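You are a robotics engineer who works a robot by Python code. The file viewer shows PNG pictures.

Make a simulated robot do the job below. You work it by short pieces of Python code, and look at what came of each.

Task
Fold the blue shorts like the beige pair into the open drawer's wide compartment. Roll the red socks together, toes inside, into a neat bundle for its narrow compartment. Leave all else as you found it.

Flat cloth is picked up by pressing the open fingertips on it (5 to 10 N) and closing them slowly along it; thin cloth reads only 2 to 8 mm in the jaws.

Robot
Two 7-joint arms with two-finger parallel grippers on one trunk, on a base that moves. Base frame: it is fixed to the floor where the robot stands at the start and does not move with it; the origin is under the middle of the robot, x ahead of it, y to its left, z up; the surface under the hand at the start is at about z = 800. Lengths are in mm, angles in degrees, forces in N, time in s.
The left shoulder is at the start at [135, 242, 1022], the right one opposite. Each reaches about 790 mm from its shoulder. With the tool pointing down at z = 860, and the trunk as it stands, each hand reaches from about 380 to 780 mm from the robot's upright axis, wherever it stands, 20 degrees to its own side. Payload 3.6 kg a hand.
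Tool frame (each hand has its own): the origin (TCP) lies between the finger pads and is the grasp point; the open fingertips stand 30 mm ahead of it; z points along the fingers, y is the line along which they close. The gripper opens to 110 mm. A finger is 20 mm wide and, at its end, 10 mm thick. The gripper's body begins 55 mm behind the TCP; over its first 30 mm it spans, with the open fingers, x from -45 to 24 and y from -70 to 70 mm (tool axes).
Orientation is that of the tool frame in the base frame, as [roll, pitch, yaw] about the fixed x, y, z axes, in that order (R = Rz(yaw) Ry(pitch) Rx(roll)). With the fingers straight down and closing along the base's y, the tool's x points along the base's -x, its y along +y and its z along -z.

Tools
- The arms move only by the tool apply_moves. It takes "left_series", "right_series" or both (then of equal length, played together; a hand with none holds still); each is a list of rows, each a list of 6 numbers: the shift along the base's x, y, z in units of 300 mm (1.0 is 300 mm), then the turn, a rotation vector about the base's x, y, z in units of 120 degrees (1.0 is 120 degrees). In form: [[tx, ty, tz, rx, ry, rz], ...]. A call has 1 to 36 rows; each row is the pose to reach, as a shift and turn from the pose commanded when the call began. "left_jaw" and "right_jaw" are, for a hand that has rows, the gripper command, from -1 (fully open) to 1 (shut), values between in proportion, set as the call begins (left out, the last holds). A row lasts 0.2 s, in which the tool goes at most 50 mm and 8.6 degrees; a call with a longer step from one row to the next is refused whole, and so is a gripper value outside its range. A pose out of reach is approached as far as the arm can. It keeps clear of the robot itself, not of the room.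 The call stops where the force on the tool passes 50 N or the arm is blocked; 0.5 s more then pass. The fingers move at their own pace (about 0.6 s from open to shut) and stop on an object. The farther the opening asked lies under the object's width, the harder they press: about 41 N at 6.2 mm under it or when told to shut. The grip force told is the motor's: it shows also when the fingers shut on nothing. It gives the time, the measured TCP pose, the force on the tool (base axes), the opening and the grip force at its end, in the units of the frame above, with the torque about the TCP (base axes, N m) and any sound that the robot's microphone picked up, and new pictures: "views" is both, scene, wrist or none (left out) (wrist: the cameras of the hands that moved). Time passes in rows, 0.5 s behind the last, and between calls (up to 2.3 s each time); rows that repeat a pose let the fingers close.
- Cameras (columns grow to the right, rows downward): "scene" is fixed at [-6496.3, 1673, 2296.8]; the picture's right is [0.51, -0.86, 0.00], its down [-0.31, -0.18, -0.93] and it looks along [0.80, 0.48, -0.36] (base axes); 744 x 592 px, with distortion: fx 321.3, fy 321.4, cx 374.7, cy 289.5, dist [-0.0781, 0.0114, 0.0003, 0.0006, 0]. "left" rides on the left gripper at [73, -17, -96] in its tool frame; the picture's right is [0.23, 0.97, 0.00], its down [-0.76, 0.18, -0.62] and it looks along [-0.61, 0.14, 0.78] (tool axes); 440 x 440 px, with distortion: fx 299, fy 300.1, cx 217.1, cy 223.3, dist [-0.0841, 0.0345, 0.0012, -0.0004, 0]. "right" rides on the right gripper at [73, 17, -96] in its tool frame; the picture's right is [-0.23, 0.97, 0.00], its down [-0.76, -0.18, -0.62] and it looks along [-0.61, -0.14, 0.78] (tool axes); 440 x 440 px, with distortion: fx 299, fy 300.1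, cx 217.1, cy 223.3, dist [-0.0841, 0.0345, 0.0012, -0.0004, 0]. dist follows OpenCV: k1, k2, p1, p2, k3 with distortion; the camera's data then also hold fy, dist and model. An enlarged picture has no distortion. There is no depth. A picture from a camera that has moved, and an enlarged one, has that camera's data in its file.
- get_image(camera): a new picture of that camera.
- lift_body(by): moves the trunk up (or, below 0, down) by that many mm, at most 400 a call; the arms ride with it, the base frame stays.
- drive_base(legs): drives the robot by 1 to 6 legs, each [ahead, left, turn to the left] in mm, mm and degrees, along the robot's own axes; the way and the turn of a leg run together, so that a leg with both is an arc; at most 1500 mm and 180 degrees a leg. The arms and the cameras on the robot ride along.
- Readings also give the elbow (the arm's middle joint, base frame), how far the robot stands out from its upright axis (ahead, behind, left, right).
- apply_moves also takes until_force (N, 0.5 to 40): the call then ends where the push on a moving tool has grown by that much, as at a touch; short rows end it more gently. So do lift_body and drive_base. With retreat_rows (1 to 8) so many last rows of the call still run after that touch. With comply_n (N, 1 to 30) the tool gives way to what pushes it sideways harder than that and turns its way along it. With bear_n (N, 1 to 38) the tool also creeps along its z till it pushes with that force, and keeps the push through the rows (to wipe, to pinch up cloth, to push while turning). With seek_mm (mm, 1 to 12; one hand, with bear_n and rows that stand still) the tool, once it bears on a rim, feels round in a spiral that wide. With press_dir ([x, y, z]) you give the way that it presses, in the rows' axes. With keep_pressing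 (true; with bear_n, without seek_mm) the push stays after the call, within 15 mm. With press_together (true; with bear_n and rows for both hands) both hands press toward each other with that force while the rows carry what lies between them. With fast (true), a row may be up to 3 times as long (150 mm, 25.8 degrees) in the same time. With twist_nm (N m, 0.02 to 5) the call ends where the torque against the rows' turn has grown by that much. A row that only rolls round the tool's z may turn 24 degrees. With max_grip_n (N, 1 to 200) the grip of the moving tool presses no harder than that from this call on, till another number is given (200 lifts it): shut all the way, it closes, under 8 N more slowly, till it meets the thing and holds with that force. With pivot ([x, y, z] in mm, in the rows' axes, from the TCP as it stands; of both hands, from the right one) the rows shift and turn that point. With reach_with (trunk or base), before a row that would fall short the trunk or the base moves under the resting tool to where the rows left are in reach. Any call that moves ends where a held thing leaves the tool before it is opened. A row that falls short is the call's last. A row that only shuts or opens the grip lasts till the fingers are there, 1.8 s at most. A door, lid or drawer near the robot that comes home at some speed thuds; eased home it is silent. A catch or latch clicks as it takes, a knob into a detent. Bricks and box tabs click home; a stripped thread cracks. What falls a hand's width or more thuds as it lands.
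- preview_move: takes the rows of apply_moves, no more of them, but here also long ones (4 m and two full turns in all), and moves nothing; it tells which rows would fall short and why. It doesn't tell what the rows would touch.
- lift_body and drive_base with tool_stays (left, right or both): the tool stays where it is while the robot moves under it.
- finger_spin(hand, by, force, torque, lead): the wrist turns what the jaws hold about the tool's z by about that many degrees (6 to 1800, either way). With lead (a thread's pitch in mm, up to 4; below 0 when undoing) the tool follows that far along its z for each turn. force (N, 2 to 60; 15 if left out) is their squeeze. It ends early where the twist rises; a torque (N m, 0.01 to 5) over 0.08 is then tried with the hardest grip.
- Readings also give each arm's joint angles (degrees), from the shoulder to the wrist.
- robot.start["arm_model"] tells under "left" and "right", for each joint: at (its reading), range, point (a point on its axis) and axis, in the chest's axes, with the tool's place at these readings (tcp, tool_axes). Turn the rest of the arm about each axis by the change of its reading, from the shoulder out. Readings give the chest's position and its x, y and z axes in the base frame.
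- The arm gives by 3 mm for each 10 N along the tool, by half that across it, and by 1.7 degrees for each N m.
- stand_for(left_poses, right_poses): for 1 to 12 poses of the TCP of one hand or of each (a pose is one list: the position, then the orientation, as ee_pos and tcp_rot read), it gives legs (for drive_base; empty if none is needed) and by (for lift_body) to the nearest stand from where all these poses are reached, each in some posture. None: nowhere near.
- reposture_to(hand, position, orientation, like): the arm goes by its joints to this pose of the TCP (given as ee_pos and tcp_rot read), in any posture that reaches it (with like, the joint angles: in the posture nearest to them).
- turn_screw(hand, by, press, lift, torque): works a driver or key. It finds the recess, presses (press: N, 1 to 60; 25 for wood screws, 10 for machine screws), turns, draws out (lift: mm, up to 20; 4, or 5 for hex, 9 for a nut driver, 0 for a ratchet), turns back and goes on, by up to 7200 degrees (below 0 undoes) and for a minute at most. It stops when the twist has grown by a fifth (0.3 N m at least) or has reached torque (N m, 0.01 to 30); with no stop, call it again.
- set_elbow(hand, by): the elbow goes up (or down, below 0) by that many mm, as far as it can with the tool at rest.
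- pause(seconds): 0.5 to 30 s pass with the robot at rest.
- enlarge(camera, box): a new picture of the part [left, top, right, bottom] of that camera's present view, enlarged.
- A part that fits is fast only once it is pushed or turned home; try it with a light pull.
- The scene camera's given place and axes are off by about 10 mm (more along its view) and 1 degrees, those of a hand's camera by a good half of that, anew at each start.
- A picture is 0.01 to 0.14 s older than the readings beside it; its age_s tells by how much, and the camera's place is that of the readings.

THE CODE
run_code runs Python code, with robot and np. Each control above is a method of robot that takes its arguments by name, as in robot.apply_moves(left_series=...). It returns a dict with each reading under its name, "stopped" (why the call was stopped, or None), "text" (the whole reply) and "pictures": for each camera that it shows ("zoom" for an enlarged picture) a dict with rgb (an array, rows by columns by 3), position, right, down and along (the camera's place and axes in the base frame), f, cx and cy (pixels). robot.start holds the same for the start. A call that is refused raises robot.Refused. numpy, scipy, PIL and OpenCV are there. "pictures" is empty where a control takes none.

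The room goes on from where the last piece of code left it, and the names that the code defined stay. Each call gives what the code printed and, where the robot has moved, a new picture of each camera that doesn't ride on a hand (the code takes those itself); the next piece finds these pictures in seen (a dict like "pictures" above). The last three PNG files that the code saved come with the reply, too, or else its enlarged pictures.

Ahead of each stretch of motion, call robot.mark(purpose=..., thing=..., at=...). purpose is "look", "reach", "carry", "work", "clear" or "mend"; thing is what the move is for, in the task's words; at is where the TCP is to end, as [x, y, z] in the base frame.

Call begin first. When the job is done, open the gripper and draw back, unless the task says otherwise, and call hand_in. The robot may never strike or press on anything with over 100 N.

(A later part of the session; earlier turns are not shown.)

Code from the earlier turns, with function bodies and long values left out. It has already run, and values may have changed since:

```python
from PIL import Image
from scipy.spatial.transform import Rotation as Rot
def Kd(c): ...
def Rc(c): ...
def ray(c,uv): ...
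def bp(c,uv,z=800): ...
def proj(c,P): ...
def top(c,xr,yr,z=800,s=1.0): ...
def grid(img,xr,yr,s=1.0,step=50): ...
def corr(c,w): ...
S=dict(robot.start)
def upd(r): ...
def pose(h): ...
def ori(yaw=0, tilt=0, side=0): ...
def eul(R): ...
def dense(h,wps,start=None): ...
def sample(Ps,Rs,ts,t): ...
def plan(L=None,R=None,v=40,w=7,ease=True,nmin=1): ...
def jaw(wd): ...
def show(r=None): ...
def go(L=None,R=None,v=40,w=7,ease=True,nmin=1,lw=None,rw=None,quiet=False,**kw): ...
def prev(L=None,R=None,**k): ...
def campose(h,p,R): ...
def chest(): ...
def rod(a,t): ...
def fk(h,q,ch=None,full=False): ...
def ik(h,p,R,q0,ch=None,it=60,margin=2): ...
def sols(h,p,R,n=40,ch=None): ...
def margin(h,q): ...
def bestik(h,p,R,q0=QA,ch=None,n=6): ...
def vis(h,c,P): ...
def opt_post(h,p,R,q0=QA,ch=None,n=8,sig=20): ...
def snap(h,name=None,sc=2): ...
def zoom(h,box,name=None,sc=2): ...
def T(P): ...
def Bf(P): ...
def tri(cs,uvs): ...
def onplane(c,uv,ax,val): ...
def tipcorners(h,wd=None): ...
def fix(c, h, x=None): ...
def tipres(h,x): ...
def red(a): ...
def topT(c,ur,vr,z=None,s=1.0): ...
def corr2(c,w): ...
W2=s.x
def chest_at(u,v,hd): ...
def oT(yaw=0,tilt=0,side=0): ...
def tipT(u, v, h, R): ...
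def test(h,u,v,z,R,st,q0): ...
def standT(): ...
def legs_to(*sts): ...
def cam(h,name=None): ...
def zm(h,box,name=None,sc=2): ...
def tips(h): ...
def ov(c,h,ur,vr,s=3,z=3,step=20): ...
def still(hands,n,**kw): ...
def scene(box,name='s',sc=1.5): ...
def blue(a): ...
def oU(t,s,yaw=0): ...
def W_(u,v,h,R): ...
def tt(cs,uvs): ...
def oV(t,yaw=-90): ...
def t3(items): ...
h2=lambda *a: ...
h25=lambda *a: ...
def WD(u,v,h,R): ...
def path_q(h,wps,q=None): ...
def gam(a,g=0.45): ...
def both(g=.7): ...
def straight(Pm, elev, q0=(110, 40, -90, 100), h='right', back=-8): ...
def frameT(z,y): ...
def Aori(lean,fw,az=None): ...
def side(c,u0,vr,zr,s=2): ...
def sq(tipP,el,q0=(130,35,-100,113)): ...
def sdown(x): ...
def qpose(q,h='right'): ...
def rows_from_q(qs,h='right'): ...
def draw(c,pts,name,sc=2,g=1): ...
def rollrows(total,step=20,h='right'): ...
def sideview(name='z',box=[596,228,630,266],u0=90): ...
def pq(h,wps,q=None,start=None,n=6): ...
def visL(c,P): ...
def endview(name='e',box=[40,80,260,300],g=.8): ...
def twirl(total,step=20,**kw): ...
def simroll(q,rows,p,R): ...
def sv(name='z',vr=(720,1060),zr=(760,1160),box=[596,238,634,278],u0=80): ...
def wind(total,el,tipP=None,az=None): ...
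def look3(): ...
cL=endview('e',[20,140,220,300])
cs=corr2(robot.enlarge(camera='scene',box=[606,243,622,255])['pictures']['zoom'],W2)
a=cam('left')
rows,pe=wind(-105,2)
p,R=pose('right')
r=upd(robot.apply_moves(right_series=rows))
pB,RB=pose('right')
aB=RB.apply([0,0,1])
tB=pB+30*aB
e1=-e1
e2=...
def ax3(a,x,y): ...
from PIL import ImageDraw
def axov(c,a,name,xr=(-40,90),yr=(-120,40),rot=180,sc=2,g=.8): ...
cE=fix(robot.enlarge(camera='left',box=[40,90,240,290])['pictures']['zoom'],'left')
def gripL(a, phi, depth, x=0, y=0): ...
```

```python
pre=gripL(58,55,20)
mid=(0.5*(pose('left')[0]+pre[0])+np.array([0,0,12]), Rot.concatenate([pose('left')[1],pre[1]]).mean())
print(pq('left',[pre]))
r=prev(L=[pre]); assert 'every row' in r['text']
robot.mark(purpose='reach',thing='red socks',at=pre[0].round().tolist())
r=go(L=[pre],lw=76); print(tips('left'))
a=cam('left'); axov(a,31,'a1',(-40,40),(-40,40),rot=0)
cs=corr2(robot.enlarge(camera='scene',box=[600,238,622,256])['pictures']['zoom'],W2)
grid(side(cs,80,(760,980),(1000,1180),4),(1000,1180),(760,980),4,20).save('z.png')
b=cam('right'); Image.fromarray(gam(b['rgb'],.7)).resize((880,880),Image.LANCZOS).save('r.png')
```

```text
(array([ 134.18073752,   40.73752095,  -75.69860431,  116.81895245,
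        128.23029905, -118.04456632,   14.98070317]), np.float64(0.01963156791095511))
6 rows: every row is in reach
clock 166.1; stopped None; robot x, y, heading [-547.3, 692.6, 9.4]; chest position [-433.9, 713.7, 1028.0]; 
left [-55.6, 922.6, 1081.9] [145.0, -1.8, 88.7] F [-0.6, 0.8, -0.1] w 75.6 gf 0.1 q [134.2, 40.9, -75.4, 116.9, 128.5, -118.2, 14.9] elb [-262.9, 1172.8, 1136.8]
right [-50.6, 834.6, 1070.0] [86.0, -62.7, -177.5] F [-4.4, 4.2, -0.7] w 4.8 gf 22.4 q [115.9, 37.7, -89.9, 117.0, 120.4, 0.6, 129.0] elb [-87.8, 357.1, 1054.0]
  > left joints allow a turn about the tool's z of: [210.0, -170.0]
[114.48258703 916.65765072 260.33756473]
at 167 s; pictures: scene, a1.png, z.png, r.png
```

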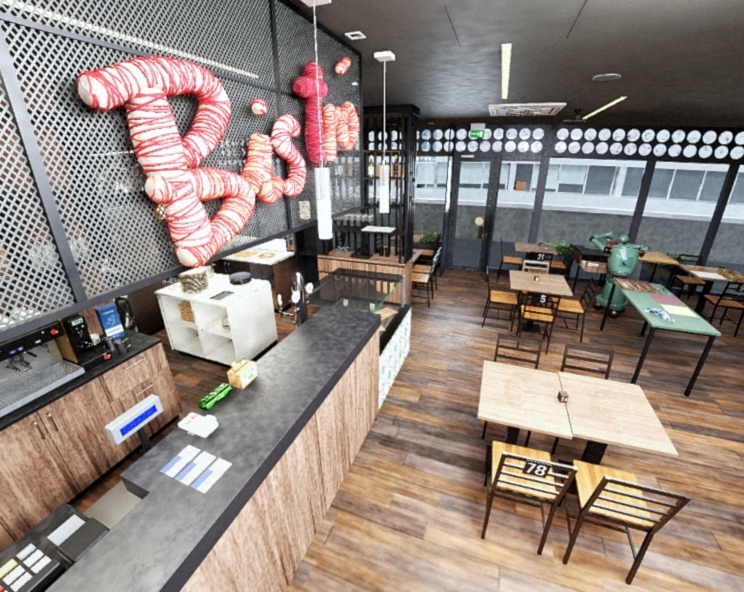

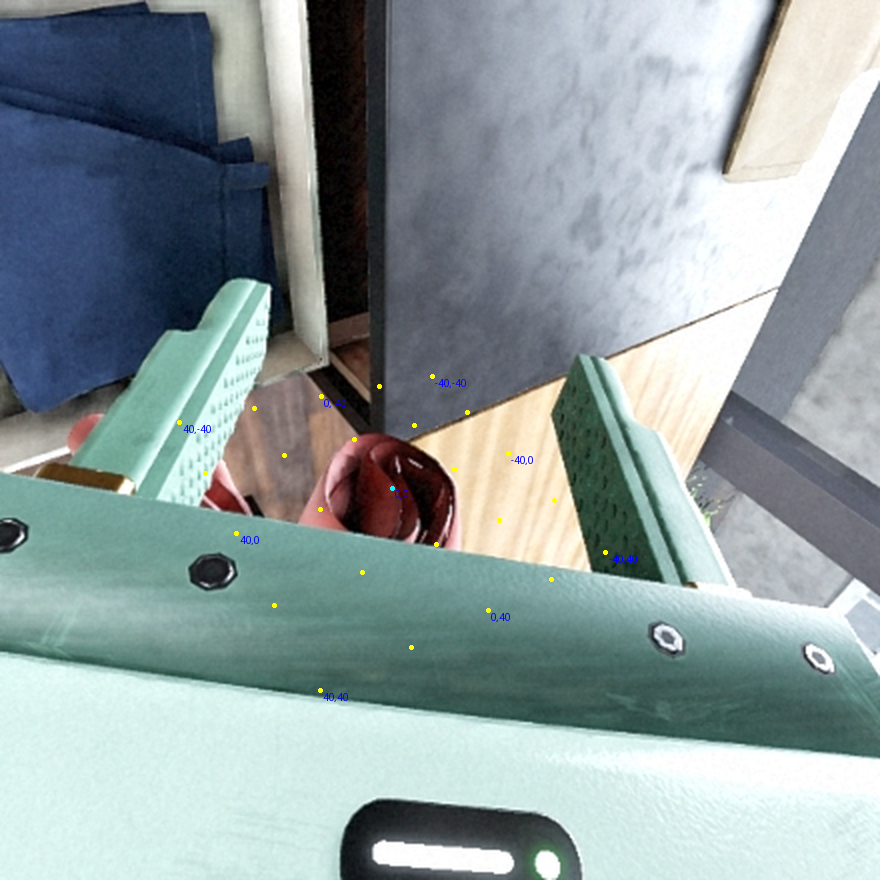

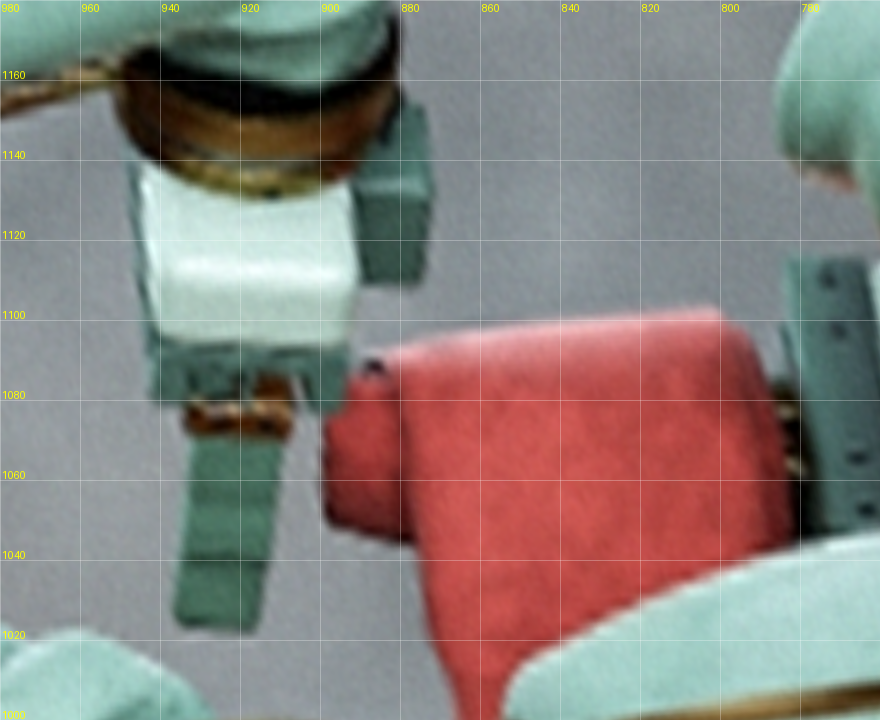

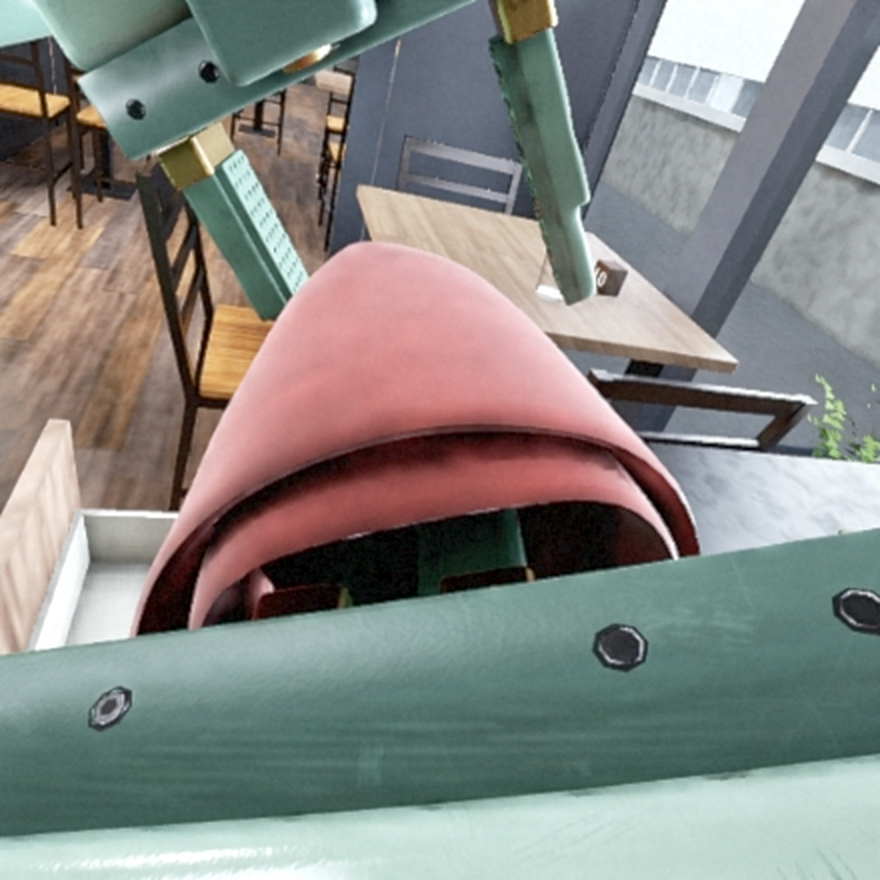

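```python
g=gripL(14.5,55,21,-1,-1)
robot.mark(purpose='reach',thing='red socks',at=g[0].round().tolist())
r=go(L=[g],v=18); print(tips('left'))
a=cam('left'); axov(a,31,'a1',(-40,40),(-40,40),rot=0)
cs=corr2(robot.enlarge(camera='scene',box=[600,238,622,256])['pictures']['zoom'],W2)
grid(side(cs,80,(760,980),(1000,1180),4),(1000,1180),(760,980),4,20).save('z.png')
b=cam('right'); Image.fromarray(gam(b['rgb'],.7)).resize((880,880),Image.LANCZOS).save('r.png')
```

```text
clock 168.7; stopped None; robot x, y, heading [-547.3, 692.7, 9.4]; chest position [-433.6, 713.5, 1027.9]; 
left [-54.3, 877.4, 1077.5] [145.2, -1.7, 89.2] F [-0.5, 0.8, 0.0] w 75.6 gf 0.2 q [136.1, 33.4, -78.1, 115.4, 127.8, -117.1, 20.9] elb [-242.0, 1141.1, 1153.9]
right [-50.3, 834.4, 1069.9] [86.0, -62.7, -177.5] F [-4.3, 4.3, -0.3] w 4.8 gf 22.7 q [115.9, 37.7, -89.9, 117.0, 120.4, 0.6, 129.0] elb [-87.8, 357.1, 1054.0]
  > left joints allow a turn about the tool's z of: [220.0, -170.0]
[108.2336283  871.98676166 255.87636634]
at 170 s; pictures: scene, a1.png, z.png, r.png
```

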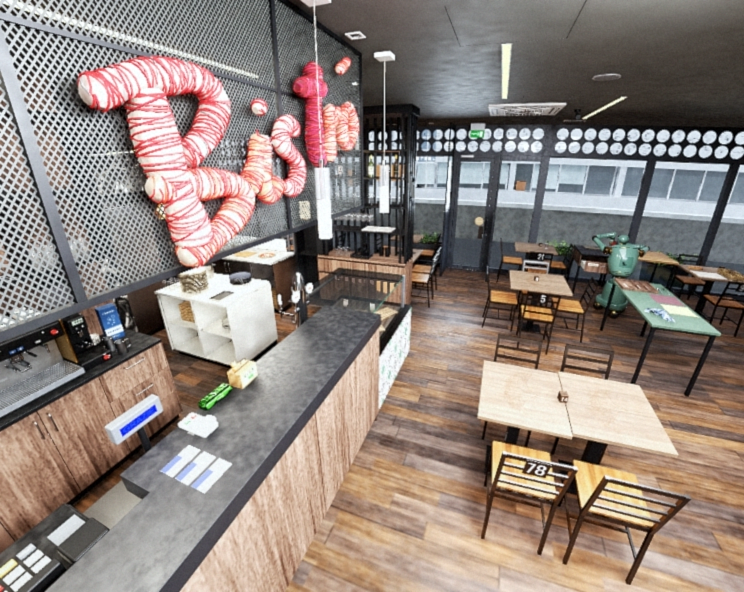

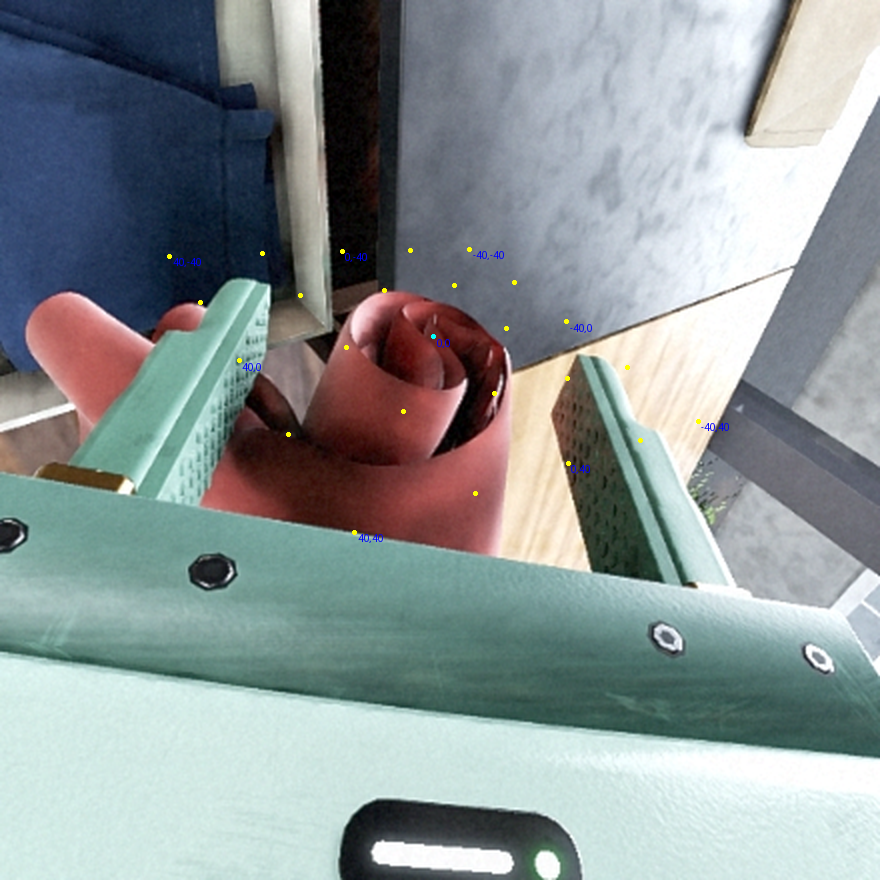

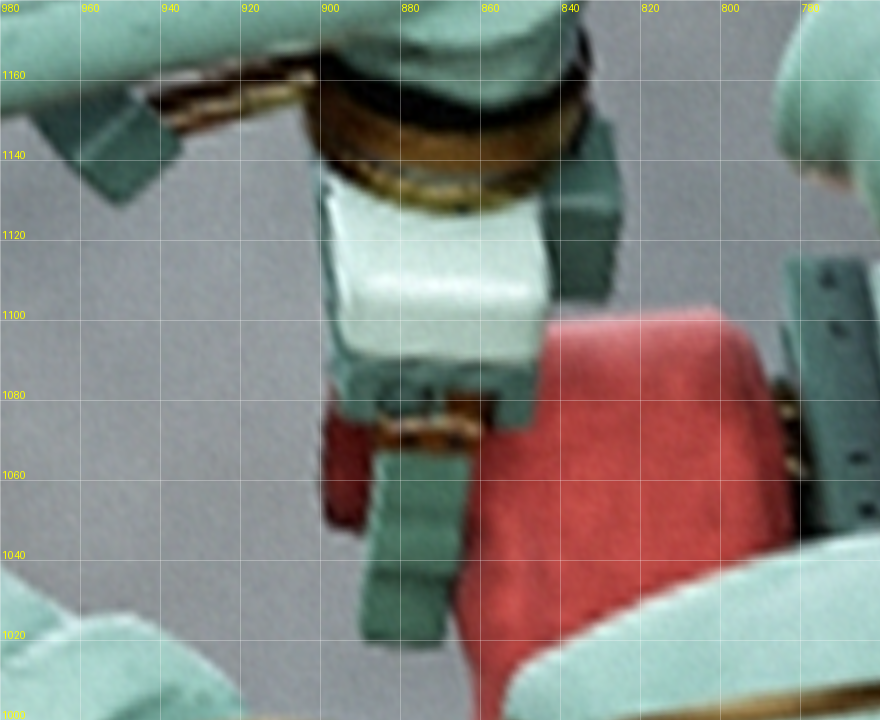

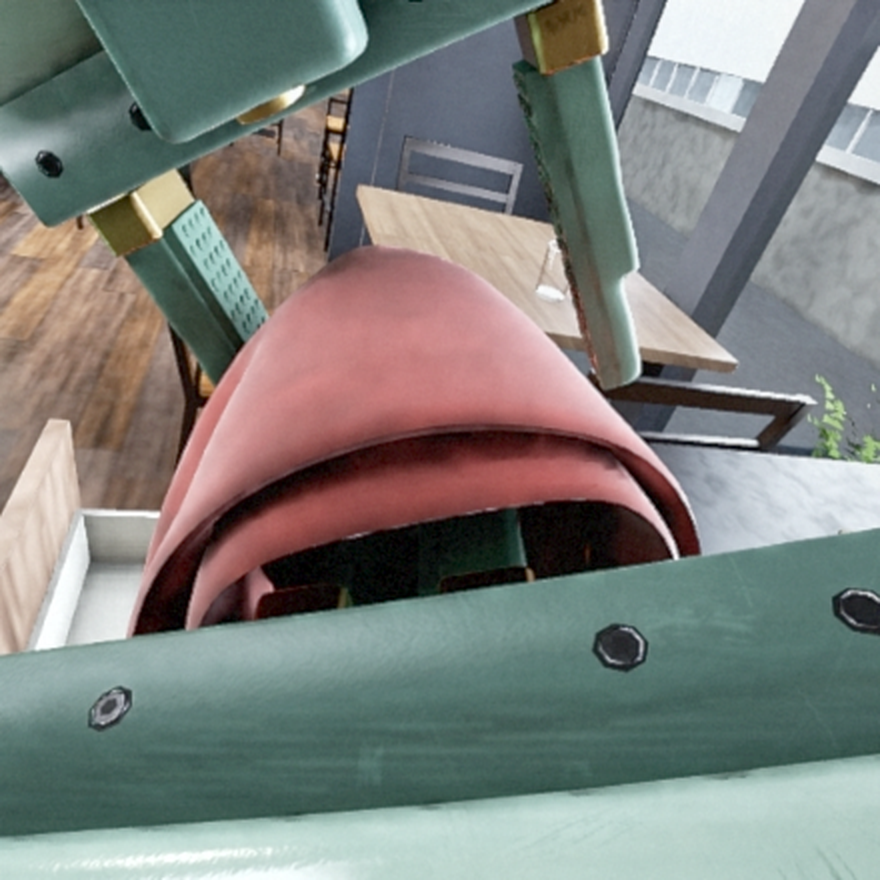

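```python
r=still(['left'],6,lw=0,max_grip_n=12)
a=cam('left'); Image.fromarray(gam(a['rgb'],.7)).resize((880,880),Image.LANCZOS).save('l.png')
cs=corr2(robot.enlarge(camera='scene',box=[600,238,622,256])['pictures']['zoom'],W2)
grid(side(cs,80,(760,980),(1000,1180),4),(1000,1180),(760,980),4,20).save('z.png')
b=cam('right'); Image.fromarray(gam(b['rgb'],.7)).resize((880,880),Image.LANCZOS).save('r.png')
```

```text
clock 176.9; stopped None; robot x, y, heading [-547.3, 692.6, 9.4]; chest position [-433.7, 713.4, 1028.0]; 
left [-54.5, 877.7, 1077.6] [145.5, -1.9, 88.9] F [-2.9, 1.4, -0.1] w 35.5 gf 8.5 q [136.2, 33.4, -78.1, 115.2, 128.1, -117.1, 20.5] elb [-242.0, 1141.1, 1153.9]
right [-49.6, 834.1, 1070.5] [85.8, -62.7, -177.5] F [-1.7, 3.9, 1.7] w 4.6 gf 21.4 q [116.0, 37.7, -90.0, 117.0, 120.4, 0.8, 128.9] elb [-87.9, 357.0, 1054.9]
  > left joints allow a turn about the tool's z of: [220.0, -170.0]
[108.  872.3 255.9] [ 94.3 860.3 274.5]
at 177 s; pictures: scene, l.png, z.png, r.png
```

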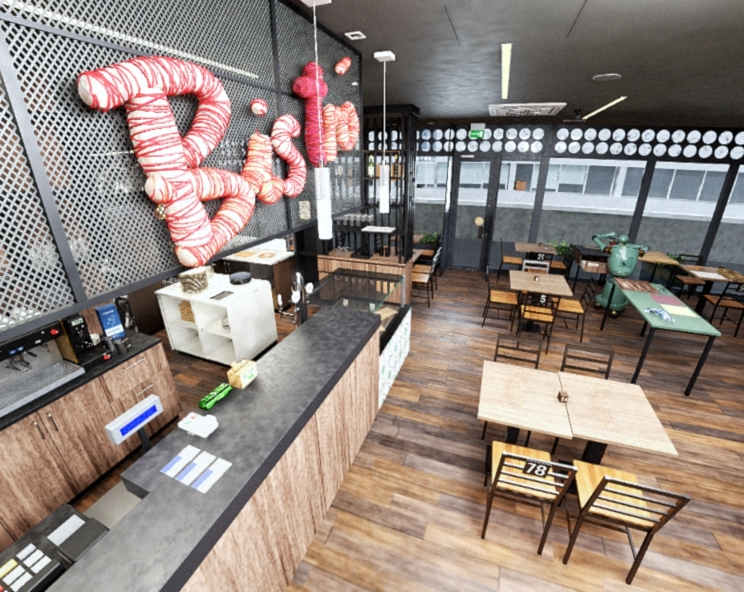

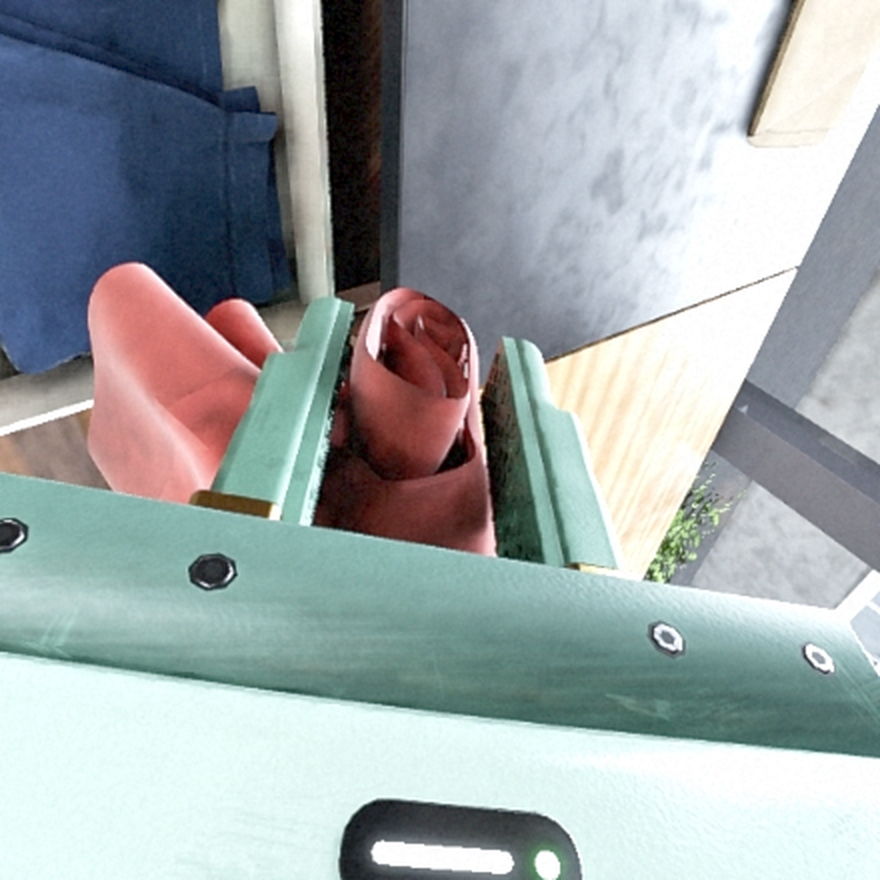

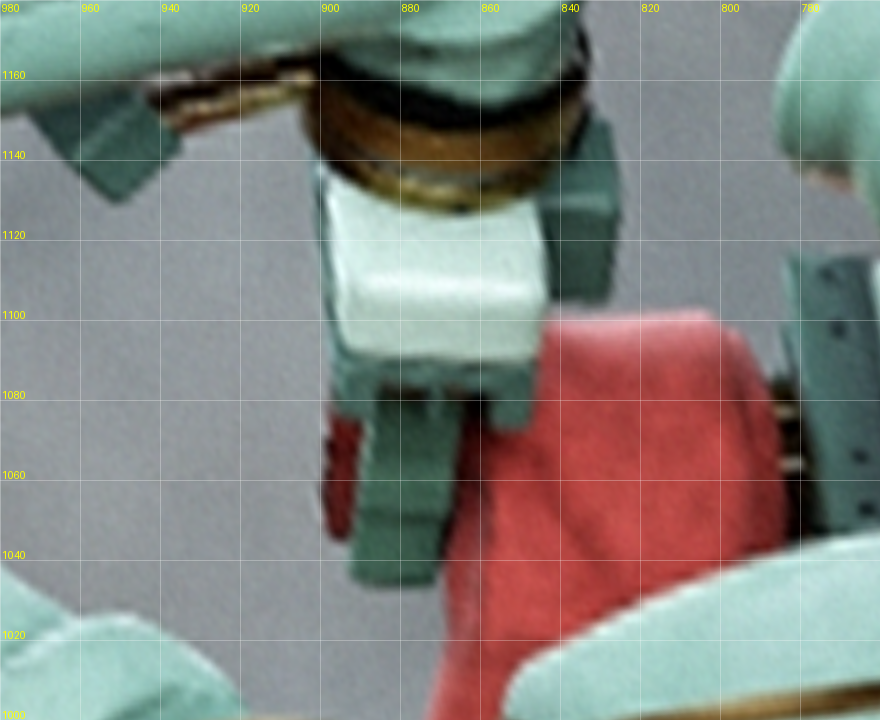

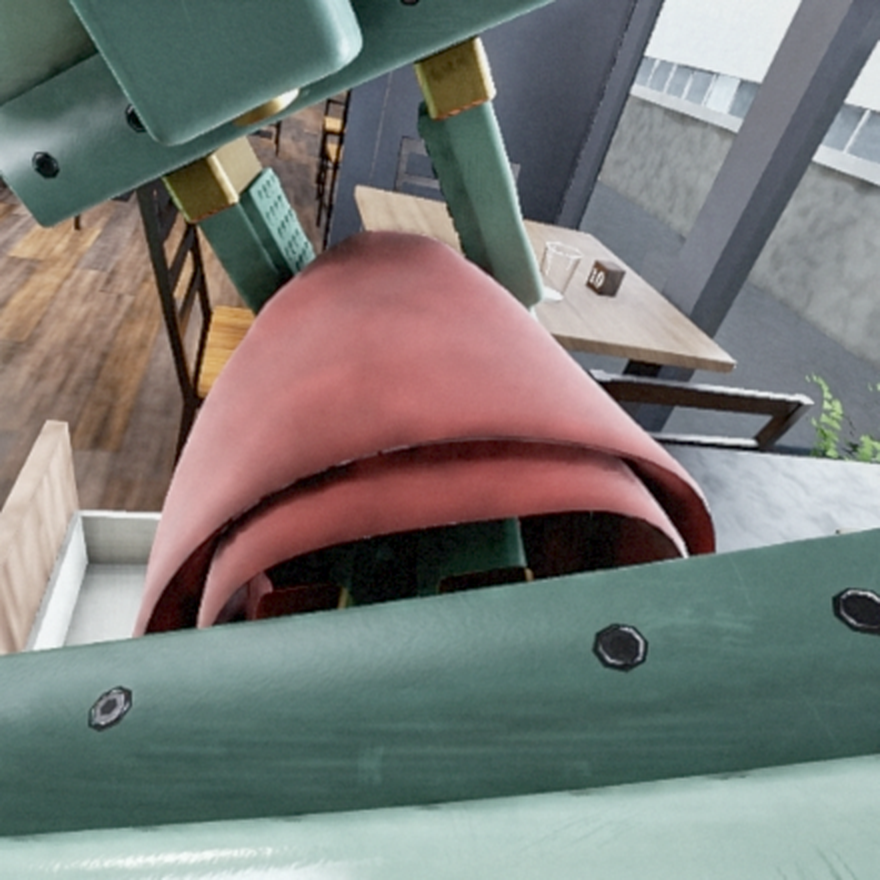

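```python
pB,RB=pose('right'); aB=RB.apply([0,0,1])
rows=[[0]*6]*2+[np.r_[-aB*d/300,0,0,0].round(5).tolist() for d in (4,9,15,20)]
r=robot.preview_move(right_series=rows); print(r['text'])
robot.mark(purpose='clear',thing='red socks',at=(pB-20*aB).round().tolist())
r=upd(robot.apply_moves(right_series=rows,right_jaw=jaw(10.5))); show(r)
def look4():
    a=cam('left'); Image.fromarray(gam(a['rgb'],.7)).resize((880,880),Image.LANCZOS).save('l.png')
    cs=corr2(robot.enlarge(camera='scene',box=[602,238,628,258])['pictures']['zoom'],W2)
    grid(side(cs,80,(720,940),(980,1160),4),(980,1160),(720,940),4,20).save('z.png')
    b=cam('right'); Image.fromarray(gam(b['rgb'],.7)).resize((880,880),Image.LANCZOS).save('r.png'); return a,b,cs
a,b,cs=look4()
```

```text
every row is in reach
clock 179.4; stopped None; robot x, y, heading [-547.3, 692.6, 9.4]; chest position [-433.6, 713.4, 1027.9]; 
left [-54.1, 877.3, 1077.9] [145.3, -1.8, 88.9] F [-0.5, 0.5, 0.1] w 16.8 gf 0.6 q [136.2, 33.4, -78.1, 115.3, 127.8, -117.0, 20.6] elb [-242.0, 1141.1, 1153.9]
right [-50.7, 814.7, 1068.9] [85.9, -62.7, -177.1] F [-4.2, 4.3, -0.4] w 10.6 gf 0.0 q [111.4, 41.2, -84.8, 119.0, 121.0, -4.0, 128.9] elb [-95.2, 339.0, 1036.1]
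  > right joints allow a turn about the tool's z of: [80.0, -330.0]
at 180 s; pictures: scene, l.png, z.png, r.png
```

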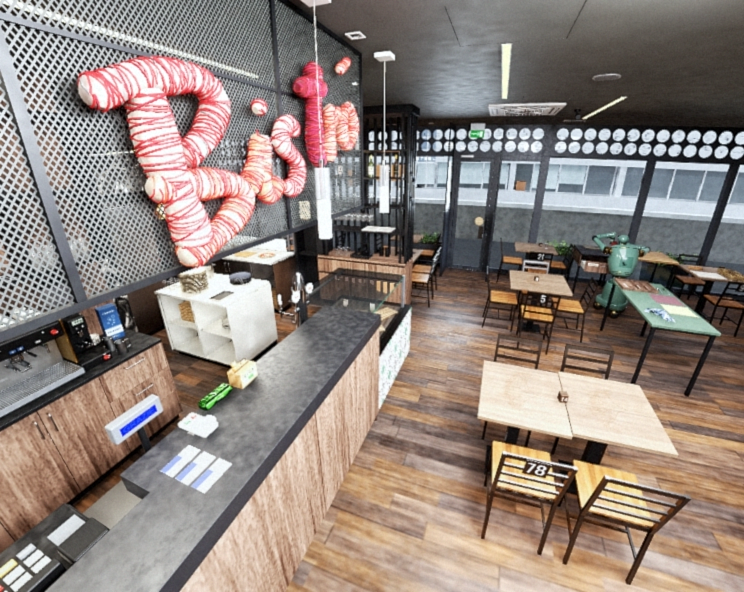

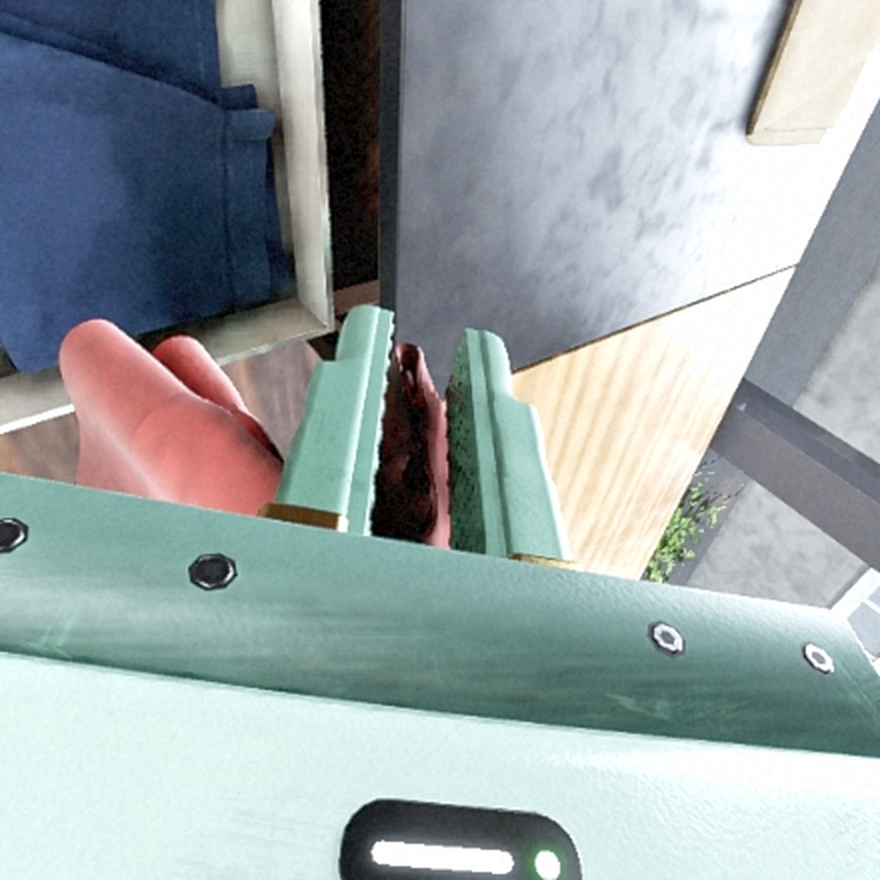

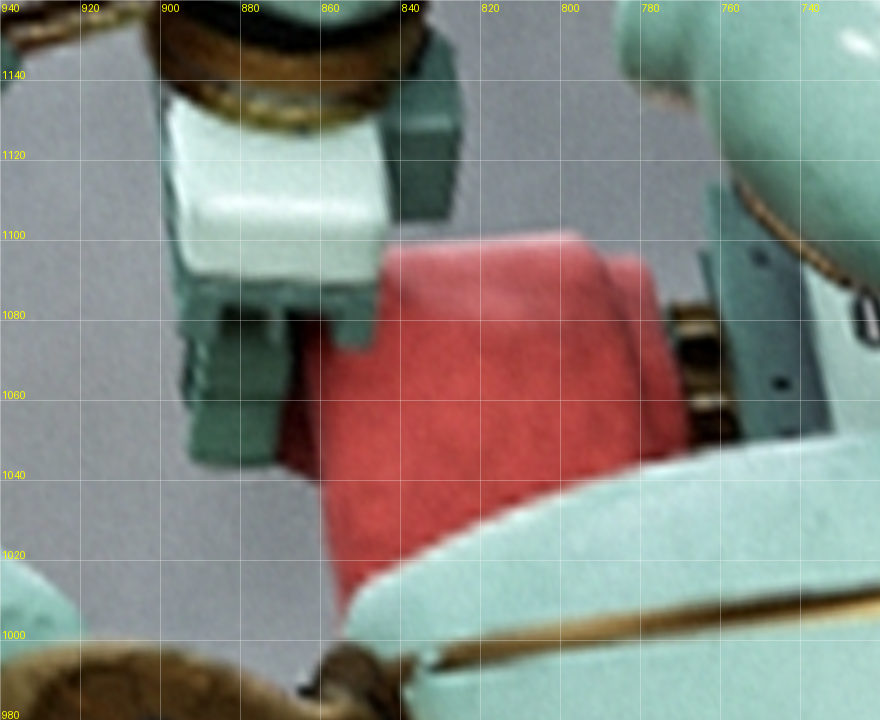

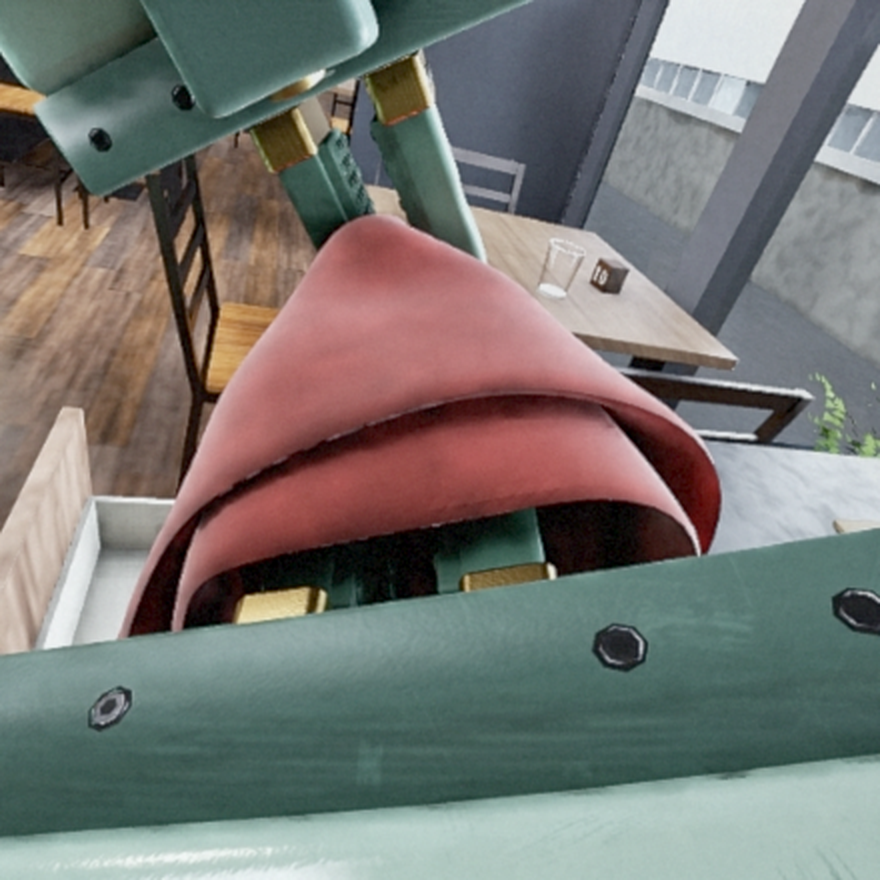

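```python
r=upd(robot.pause(seconds=0.8)); show(r)
c=robot.enlarge(camera='left',box=[150,140,270,280])['pictures']['zoom']; Image.fromarray(gam(c['rgb'],.45)).resize((754,880),Image.LANCZOS).save('l.png')
cs=corr2(robot.enlarge(camera='scene',box=[602,238,628,258])['pictures']['zoom'],W2)
grid(side(cs,80,(720,940),(980,1160),4),(980,1160),(720,940),4,20).save('z.png')
b=cam('right'); Image.fromarray(gam(b['rgb'],.5)).resize((880,880),Image.LANCZOS).save('r.png')
```

```text
clock 181.1; stopped None; robot x, y, heading [-547.3, 692.6, 9.4]; chest position [-433.7, 713.4, 1028.0]; 
left [-54.6, 877.2, 1077.7] [145.4, -1.8, 88.9] F [-0.4, 0.6, 0.2] w 8.9 gf 8.1 q [136.2, 33.4, -78.1, 115.3, 127.9, -116.9, 20.6] elb [-242.0, 1141.1, 1153.9]
right [-50.8, 814.8, 1068.8] [85.9, -62.7, -177.2] F [-4.6, 4.3, -0.6] w 10.3 gf 0.0 q [111.4, 41.2, -84.8, 119.0, 121.0, -4.1, 128.9] elb [-95.2, 339.0, 1036.1]
at 181 s; pictures: scene, l.png, z.png, r.png
```

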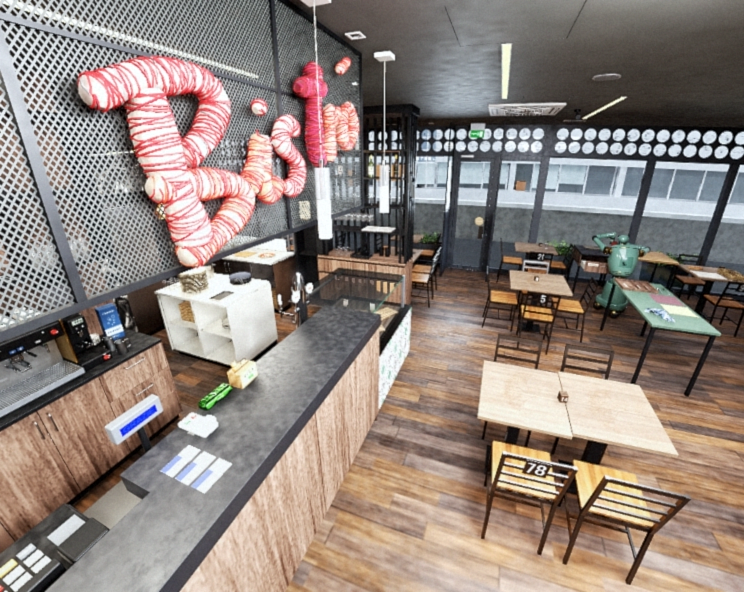

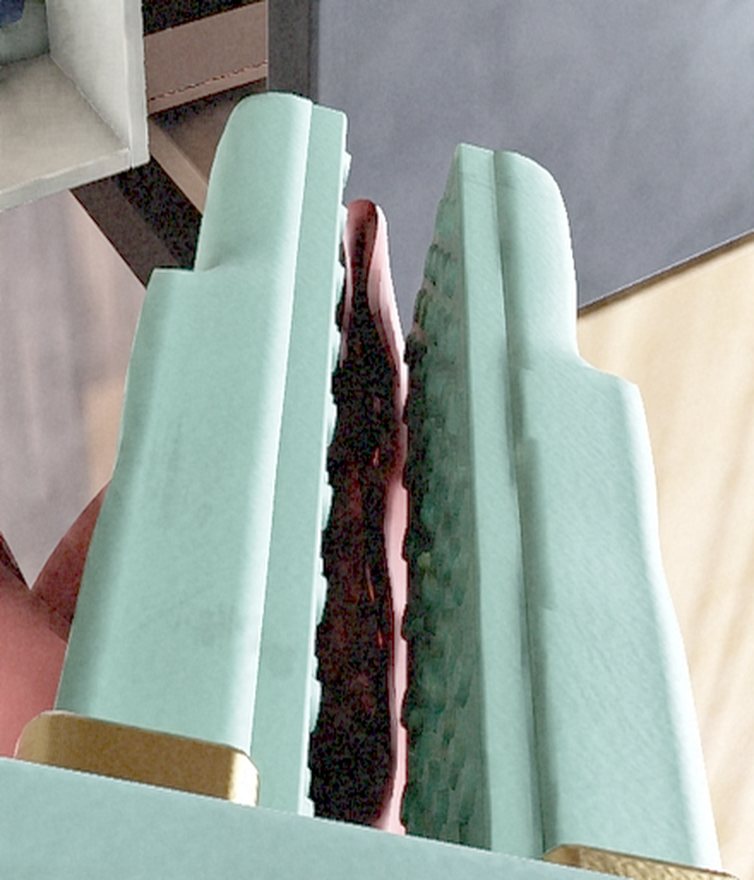

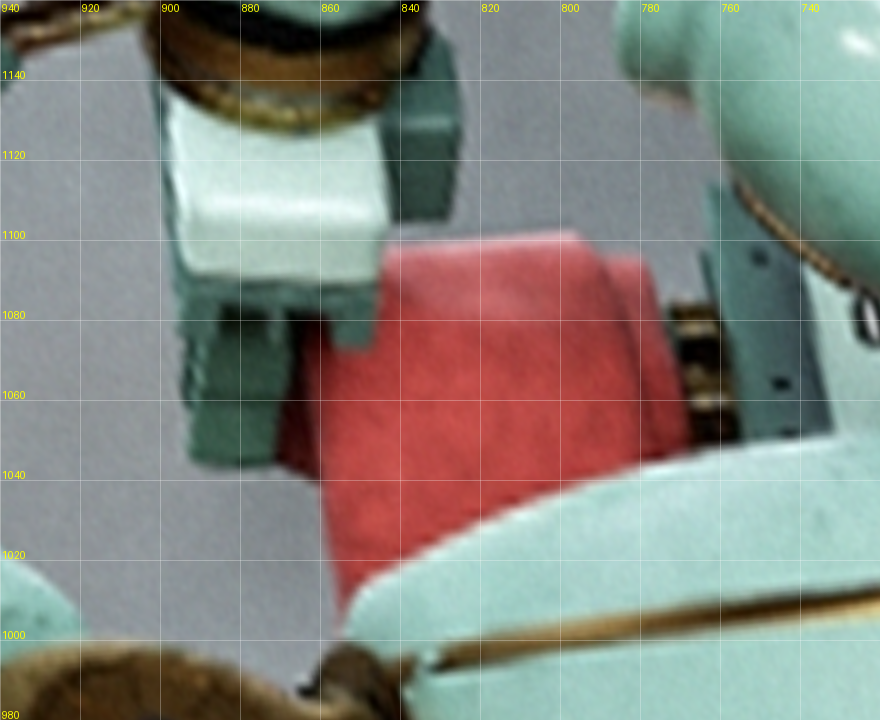

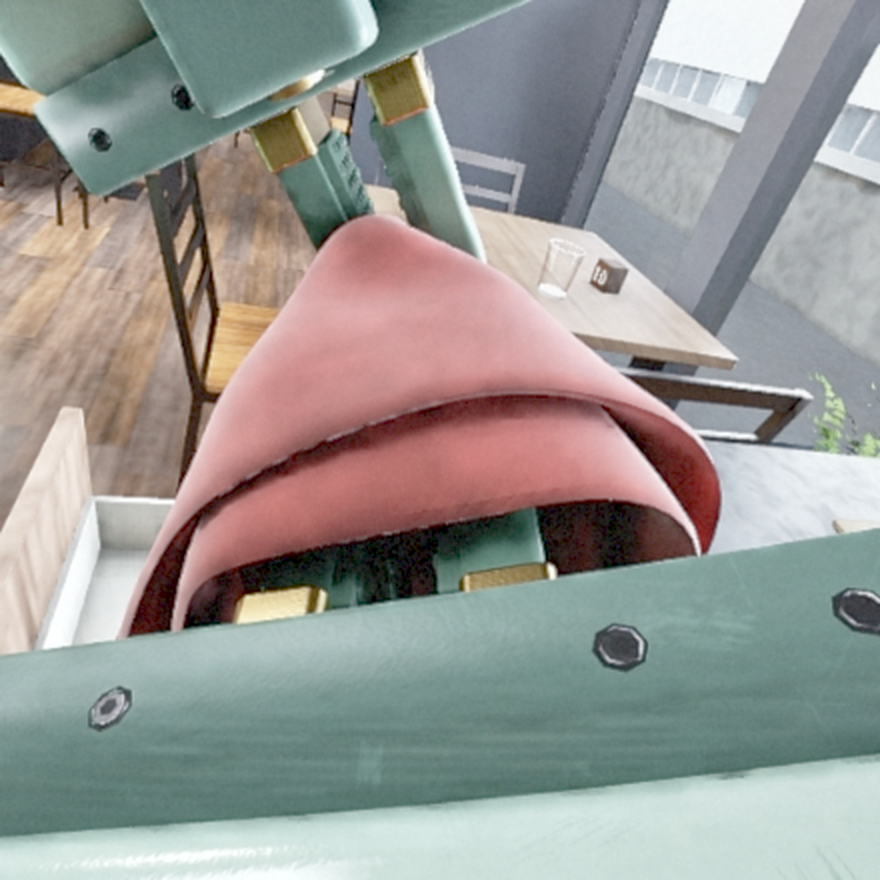

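```python
pB,RB=pose('right'); aB=RB.apply([0,0,1])
rows=[np.r_[-aB*d/300,0,0,0].round(5).tolist() for d in (3,7,12,16)]
robot.mark(purpose='clear',thing='red socks',at=(pB-16*aB).round().tolist())
r=upd(robot.apply_moves(right_series=rows)); show(r)
a,b,cs=look4()
c=robot.enlarge(camera='left',box=[150,140,270,280])['pictures']['zoom']; Image.fromarray(gam(c['rgb'],.45)).resize((754,880),Image.LANCZOS).save('l.png')
```

```text
clock 182.2; stopped None; robot x, y, heading [-547.3, 692.6, 9.4]; chest position [-433.7, 713.3, 1028.0]; 
left [-54.1, 877.9, 1078.1] [145.4, -1.8, 88.9] F [-0.4, 0.4, 0.1] w 8.6 gf 7.3 q [136.2, 33.5, -78.1, 115.3, 127.9, -117.0, 20.4] elb [-241.8, 1142.0, 1154.0]
right [-51.2, 798.8, 1069.1] [86.0, -62.7, -177.3] F [-4.8, 5.4, -0.3] w 10.6 gf 0.0 q [108.5, 44.0, -81.3, 120.5, 122.2, -7.2, 128.4] elb [-101.1, 326.0, 1024.9]
  > right joints allow a turn about the tool's z of: [80.0, -330.0]
at 183 s; pictures: scene, z.png, r.png, l.png
```

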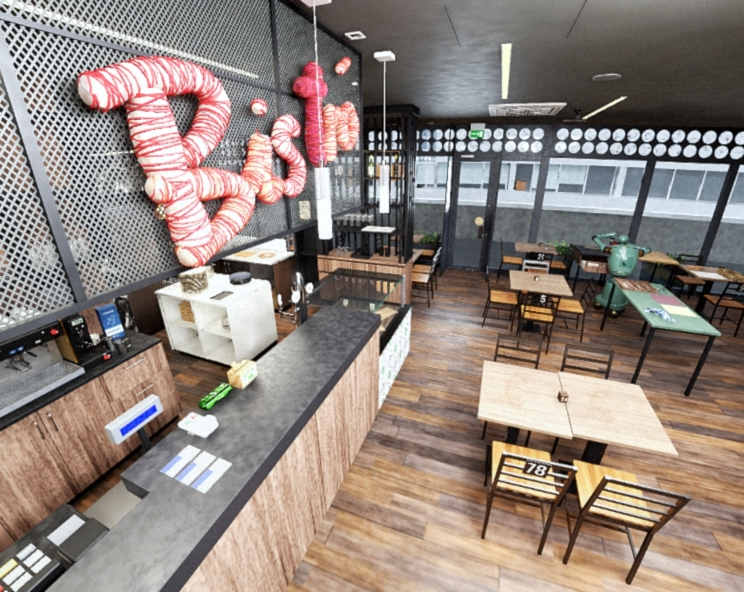

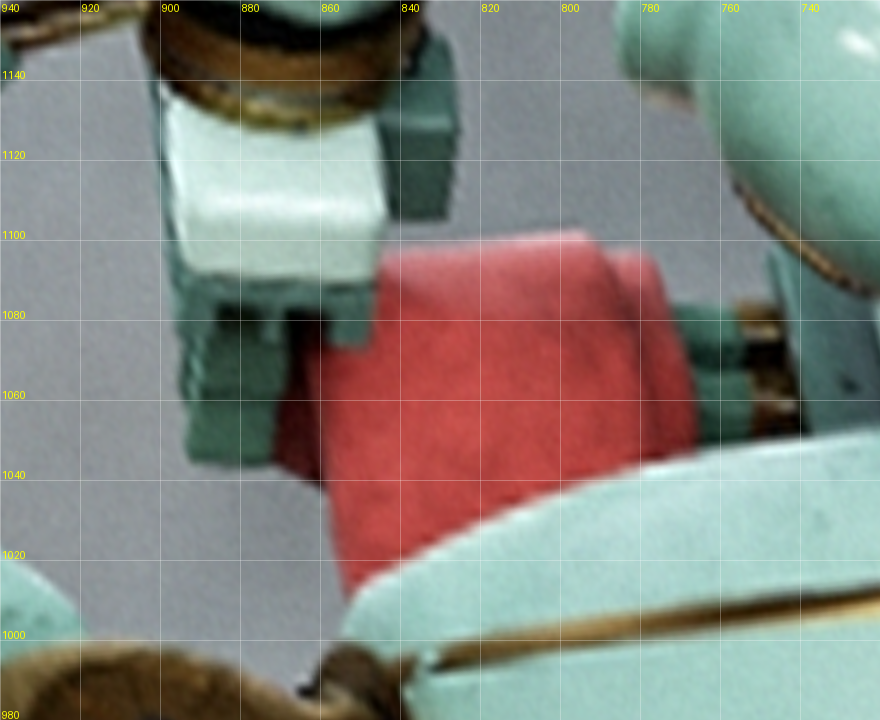

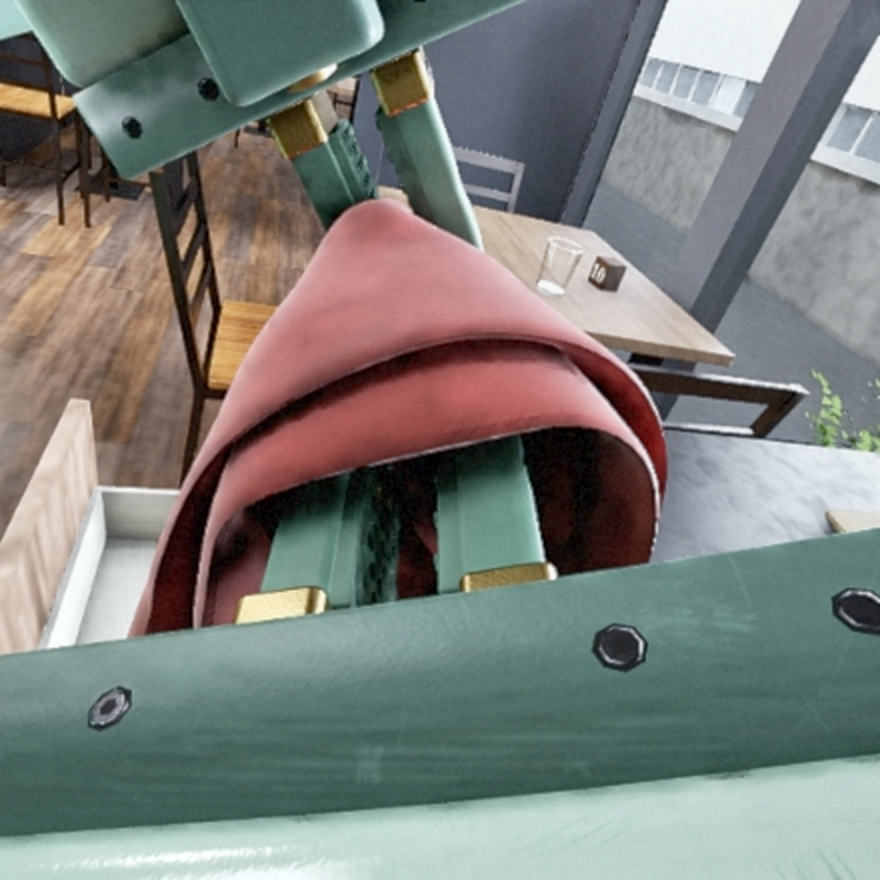

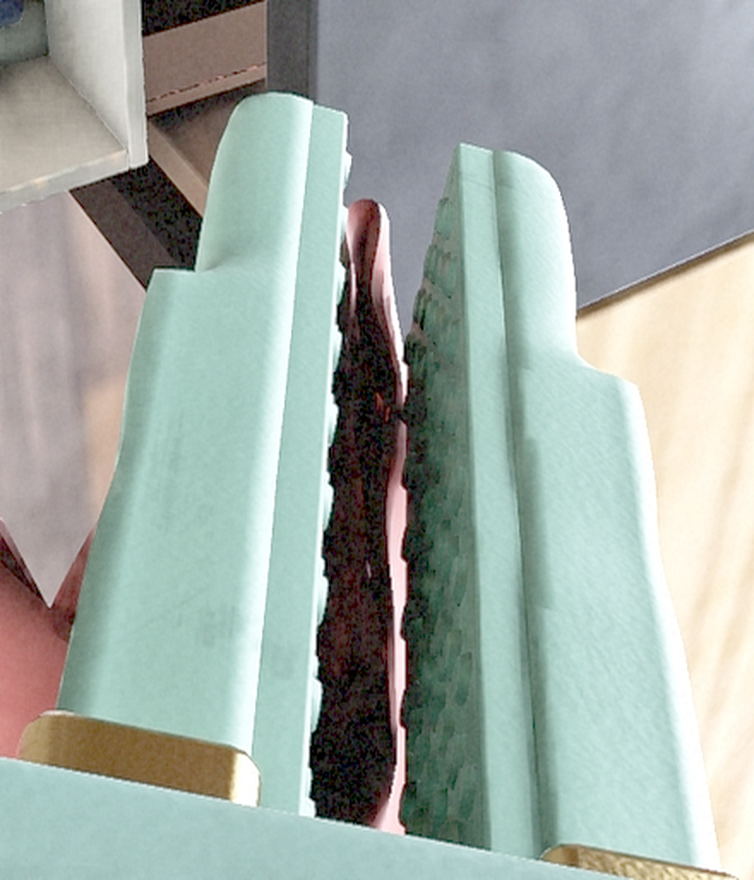

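```python
pB,RB=pose('right'); aB=RB.apply([0,0,1])
rows=[np.r_[-aB*d/300,0,0,0].round(5).tolist() for d in (3,7,12,16)]
robot.mark(purpose='mend',thing='red socks',at=(pB-16*aB).round().tolist())
r=upd(robot.apply_moves(right_series=rows)); show(r)
r=still(['right'],3,rw=0,max_grip_n=22)
a,b,cs=look4()
```

```text
clock 184.2; stopped None; robot x, y, heading [-547.3, 692.6, 9.4]; chest position [-433.7, 713.4, 1028.0]; 
left [-54.0, 878.1, 1078.0] [145.4, -1.8, 88.9] F [-0.2, 0.6, -0.1] w 8.6 gf 7.0 q [136.2, 33.5, -78.1, 115.3, 127.9, -117.0, 20.4] elb [-241.8, 1142.0, 1154.0]
right [-51.6, 782.2, 1068.3] [86.1, -62.7, -177.4] F [-4.4, 4.5, -0.4] w 10.6 gf 0.0 q [105.0, 46.8, -77.3, 122.0, 124.1, -10.5, 127.3] elb [-108.8, 312.1, 1013.1]
  > right joints allow a turn about the tool's z of: [80.0, -330.0]
clock 185.7; stopped None; robot x, y, heading [-547.3, 692.6, 9.4]; chest position [-433.7, 713.4, 1027.9]; 
left [-54.0, 878.1, 1078.0] [145.4, -1.8, 88.9] F [-0.4, 0.8, -0.2] w 8.6 gf 6.9 q [136.2, 33.5, -78.1, 115.3, 127.9, -117.0, 20.4] elb [-241.8, 1142.0, 1154.0]
right [-51.7, 782.7, 1068.0] [86.1, -62.8, -177.4] F [-4.5, 4.6, 0.1] w 4.3 gf 20.7 q [105.2, 46.7, -77.6, 122.0, 123.9, -10.2, 127.5] elb [-109.1, 313.0, 1013.0]
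  > right joints allow a turn about the tool's z of: [80.0, -330.0]
[108.6 872.6 256.3] [ 83.6 810.  271.9]
at 187 s; pictures: scene, l.png, z.png, r.png
```

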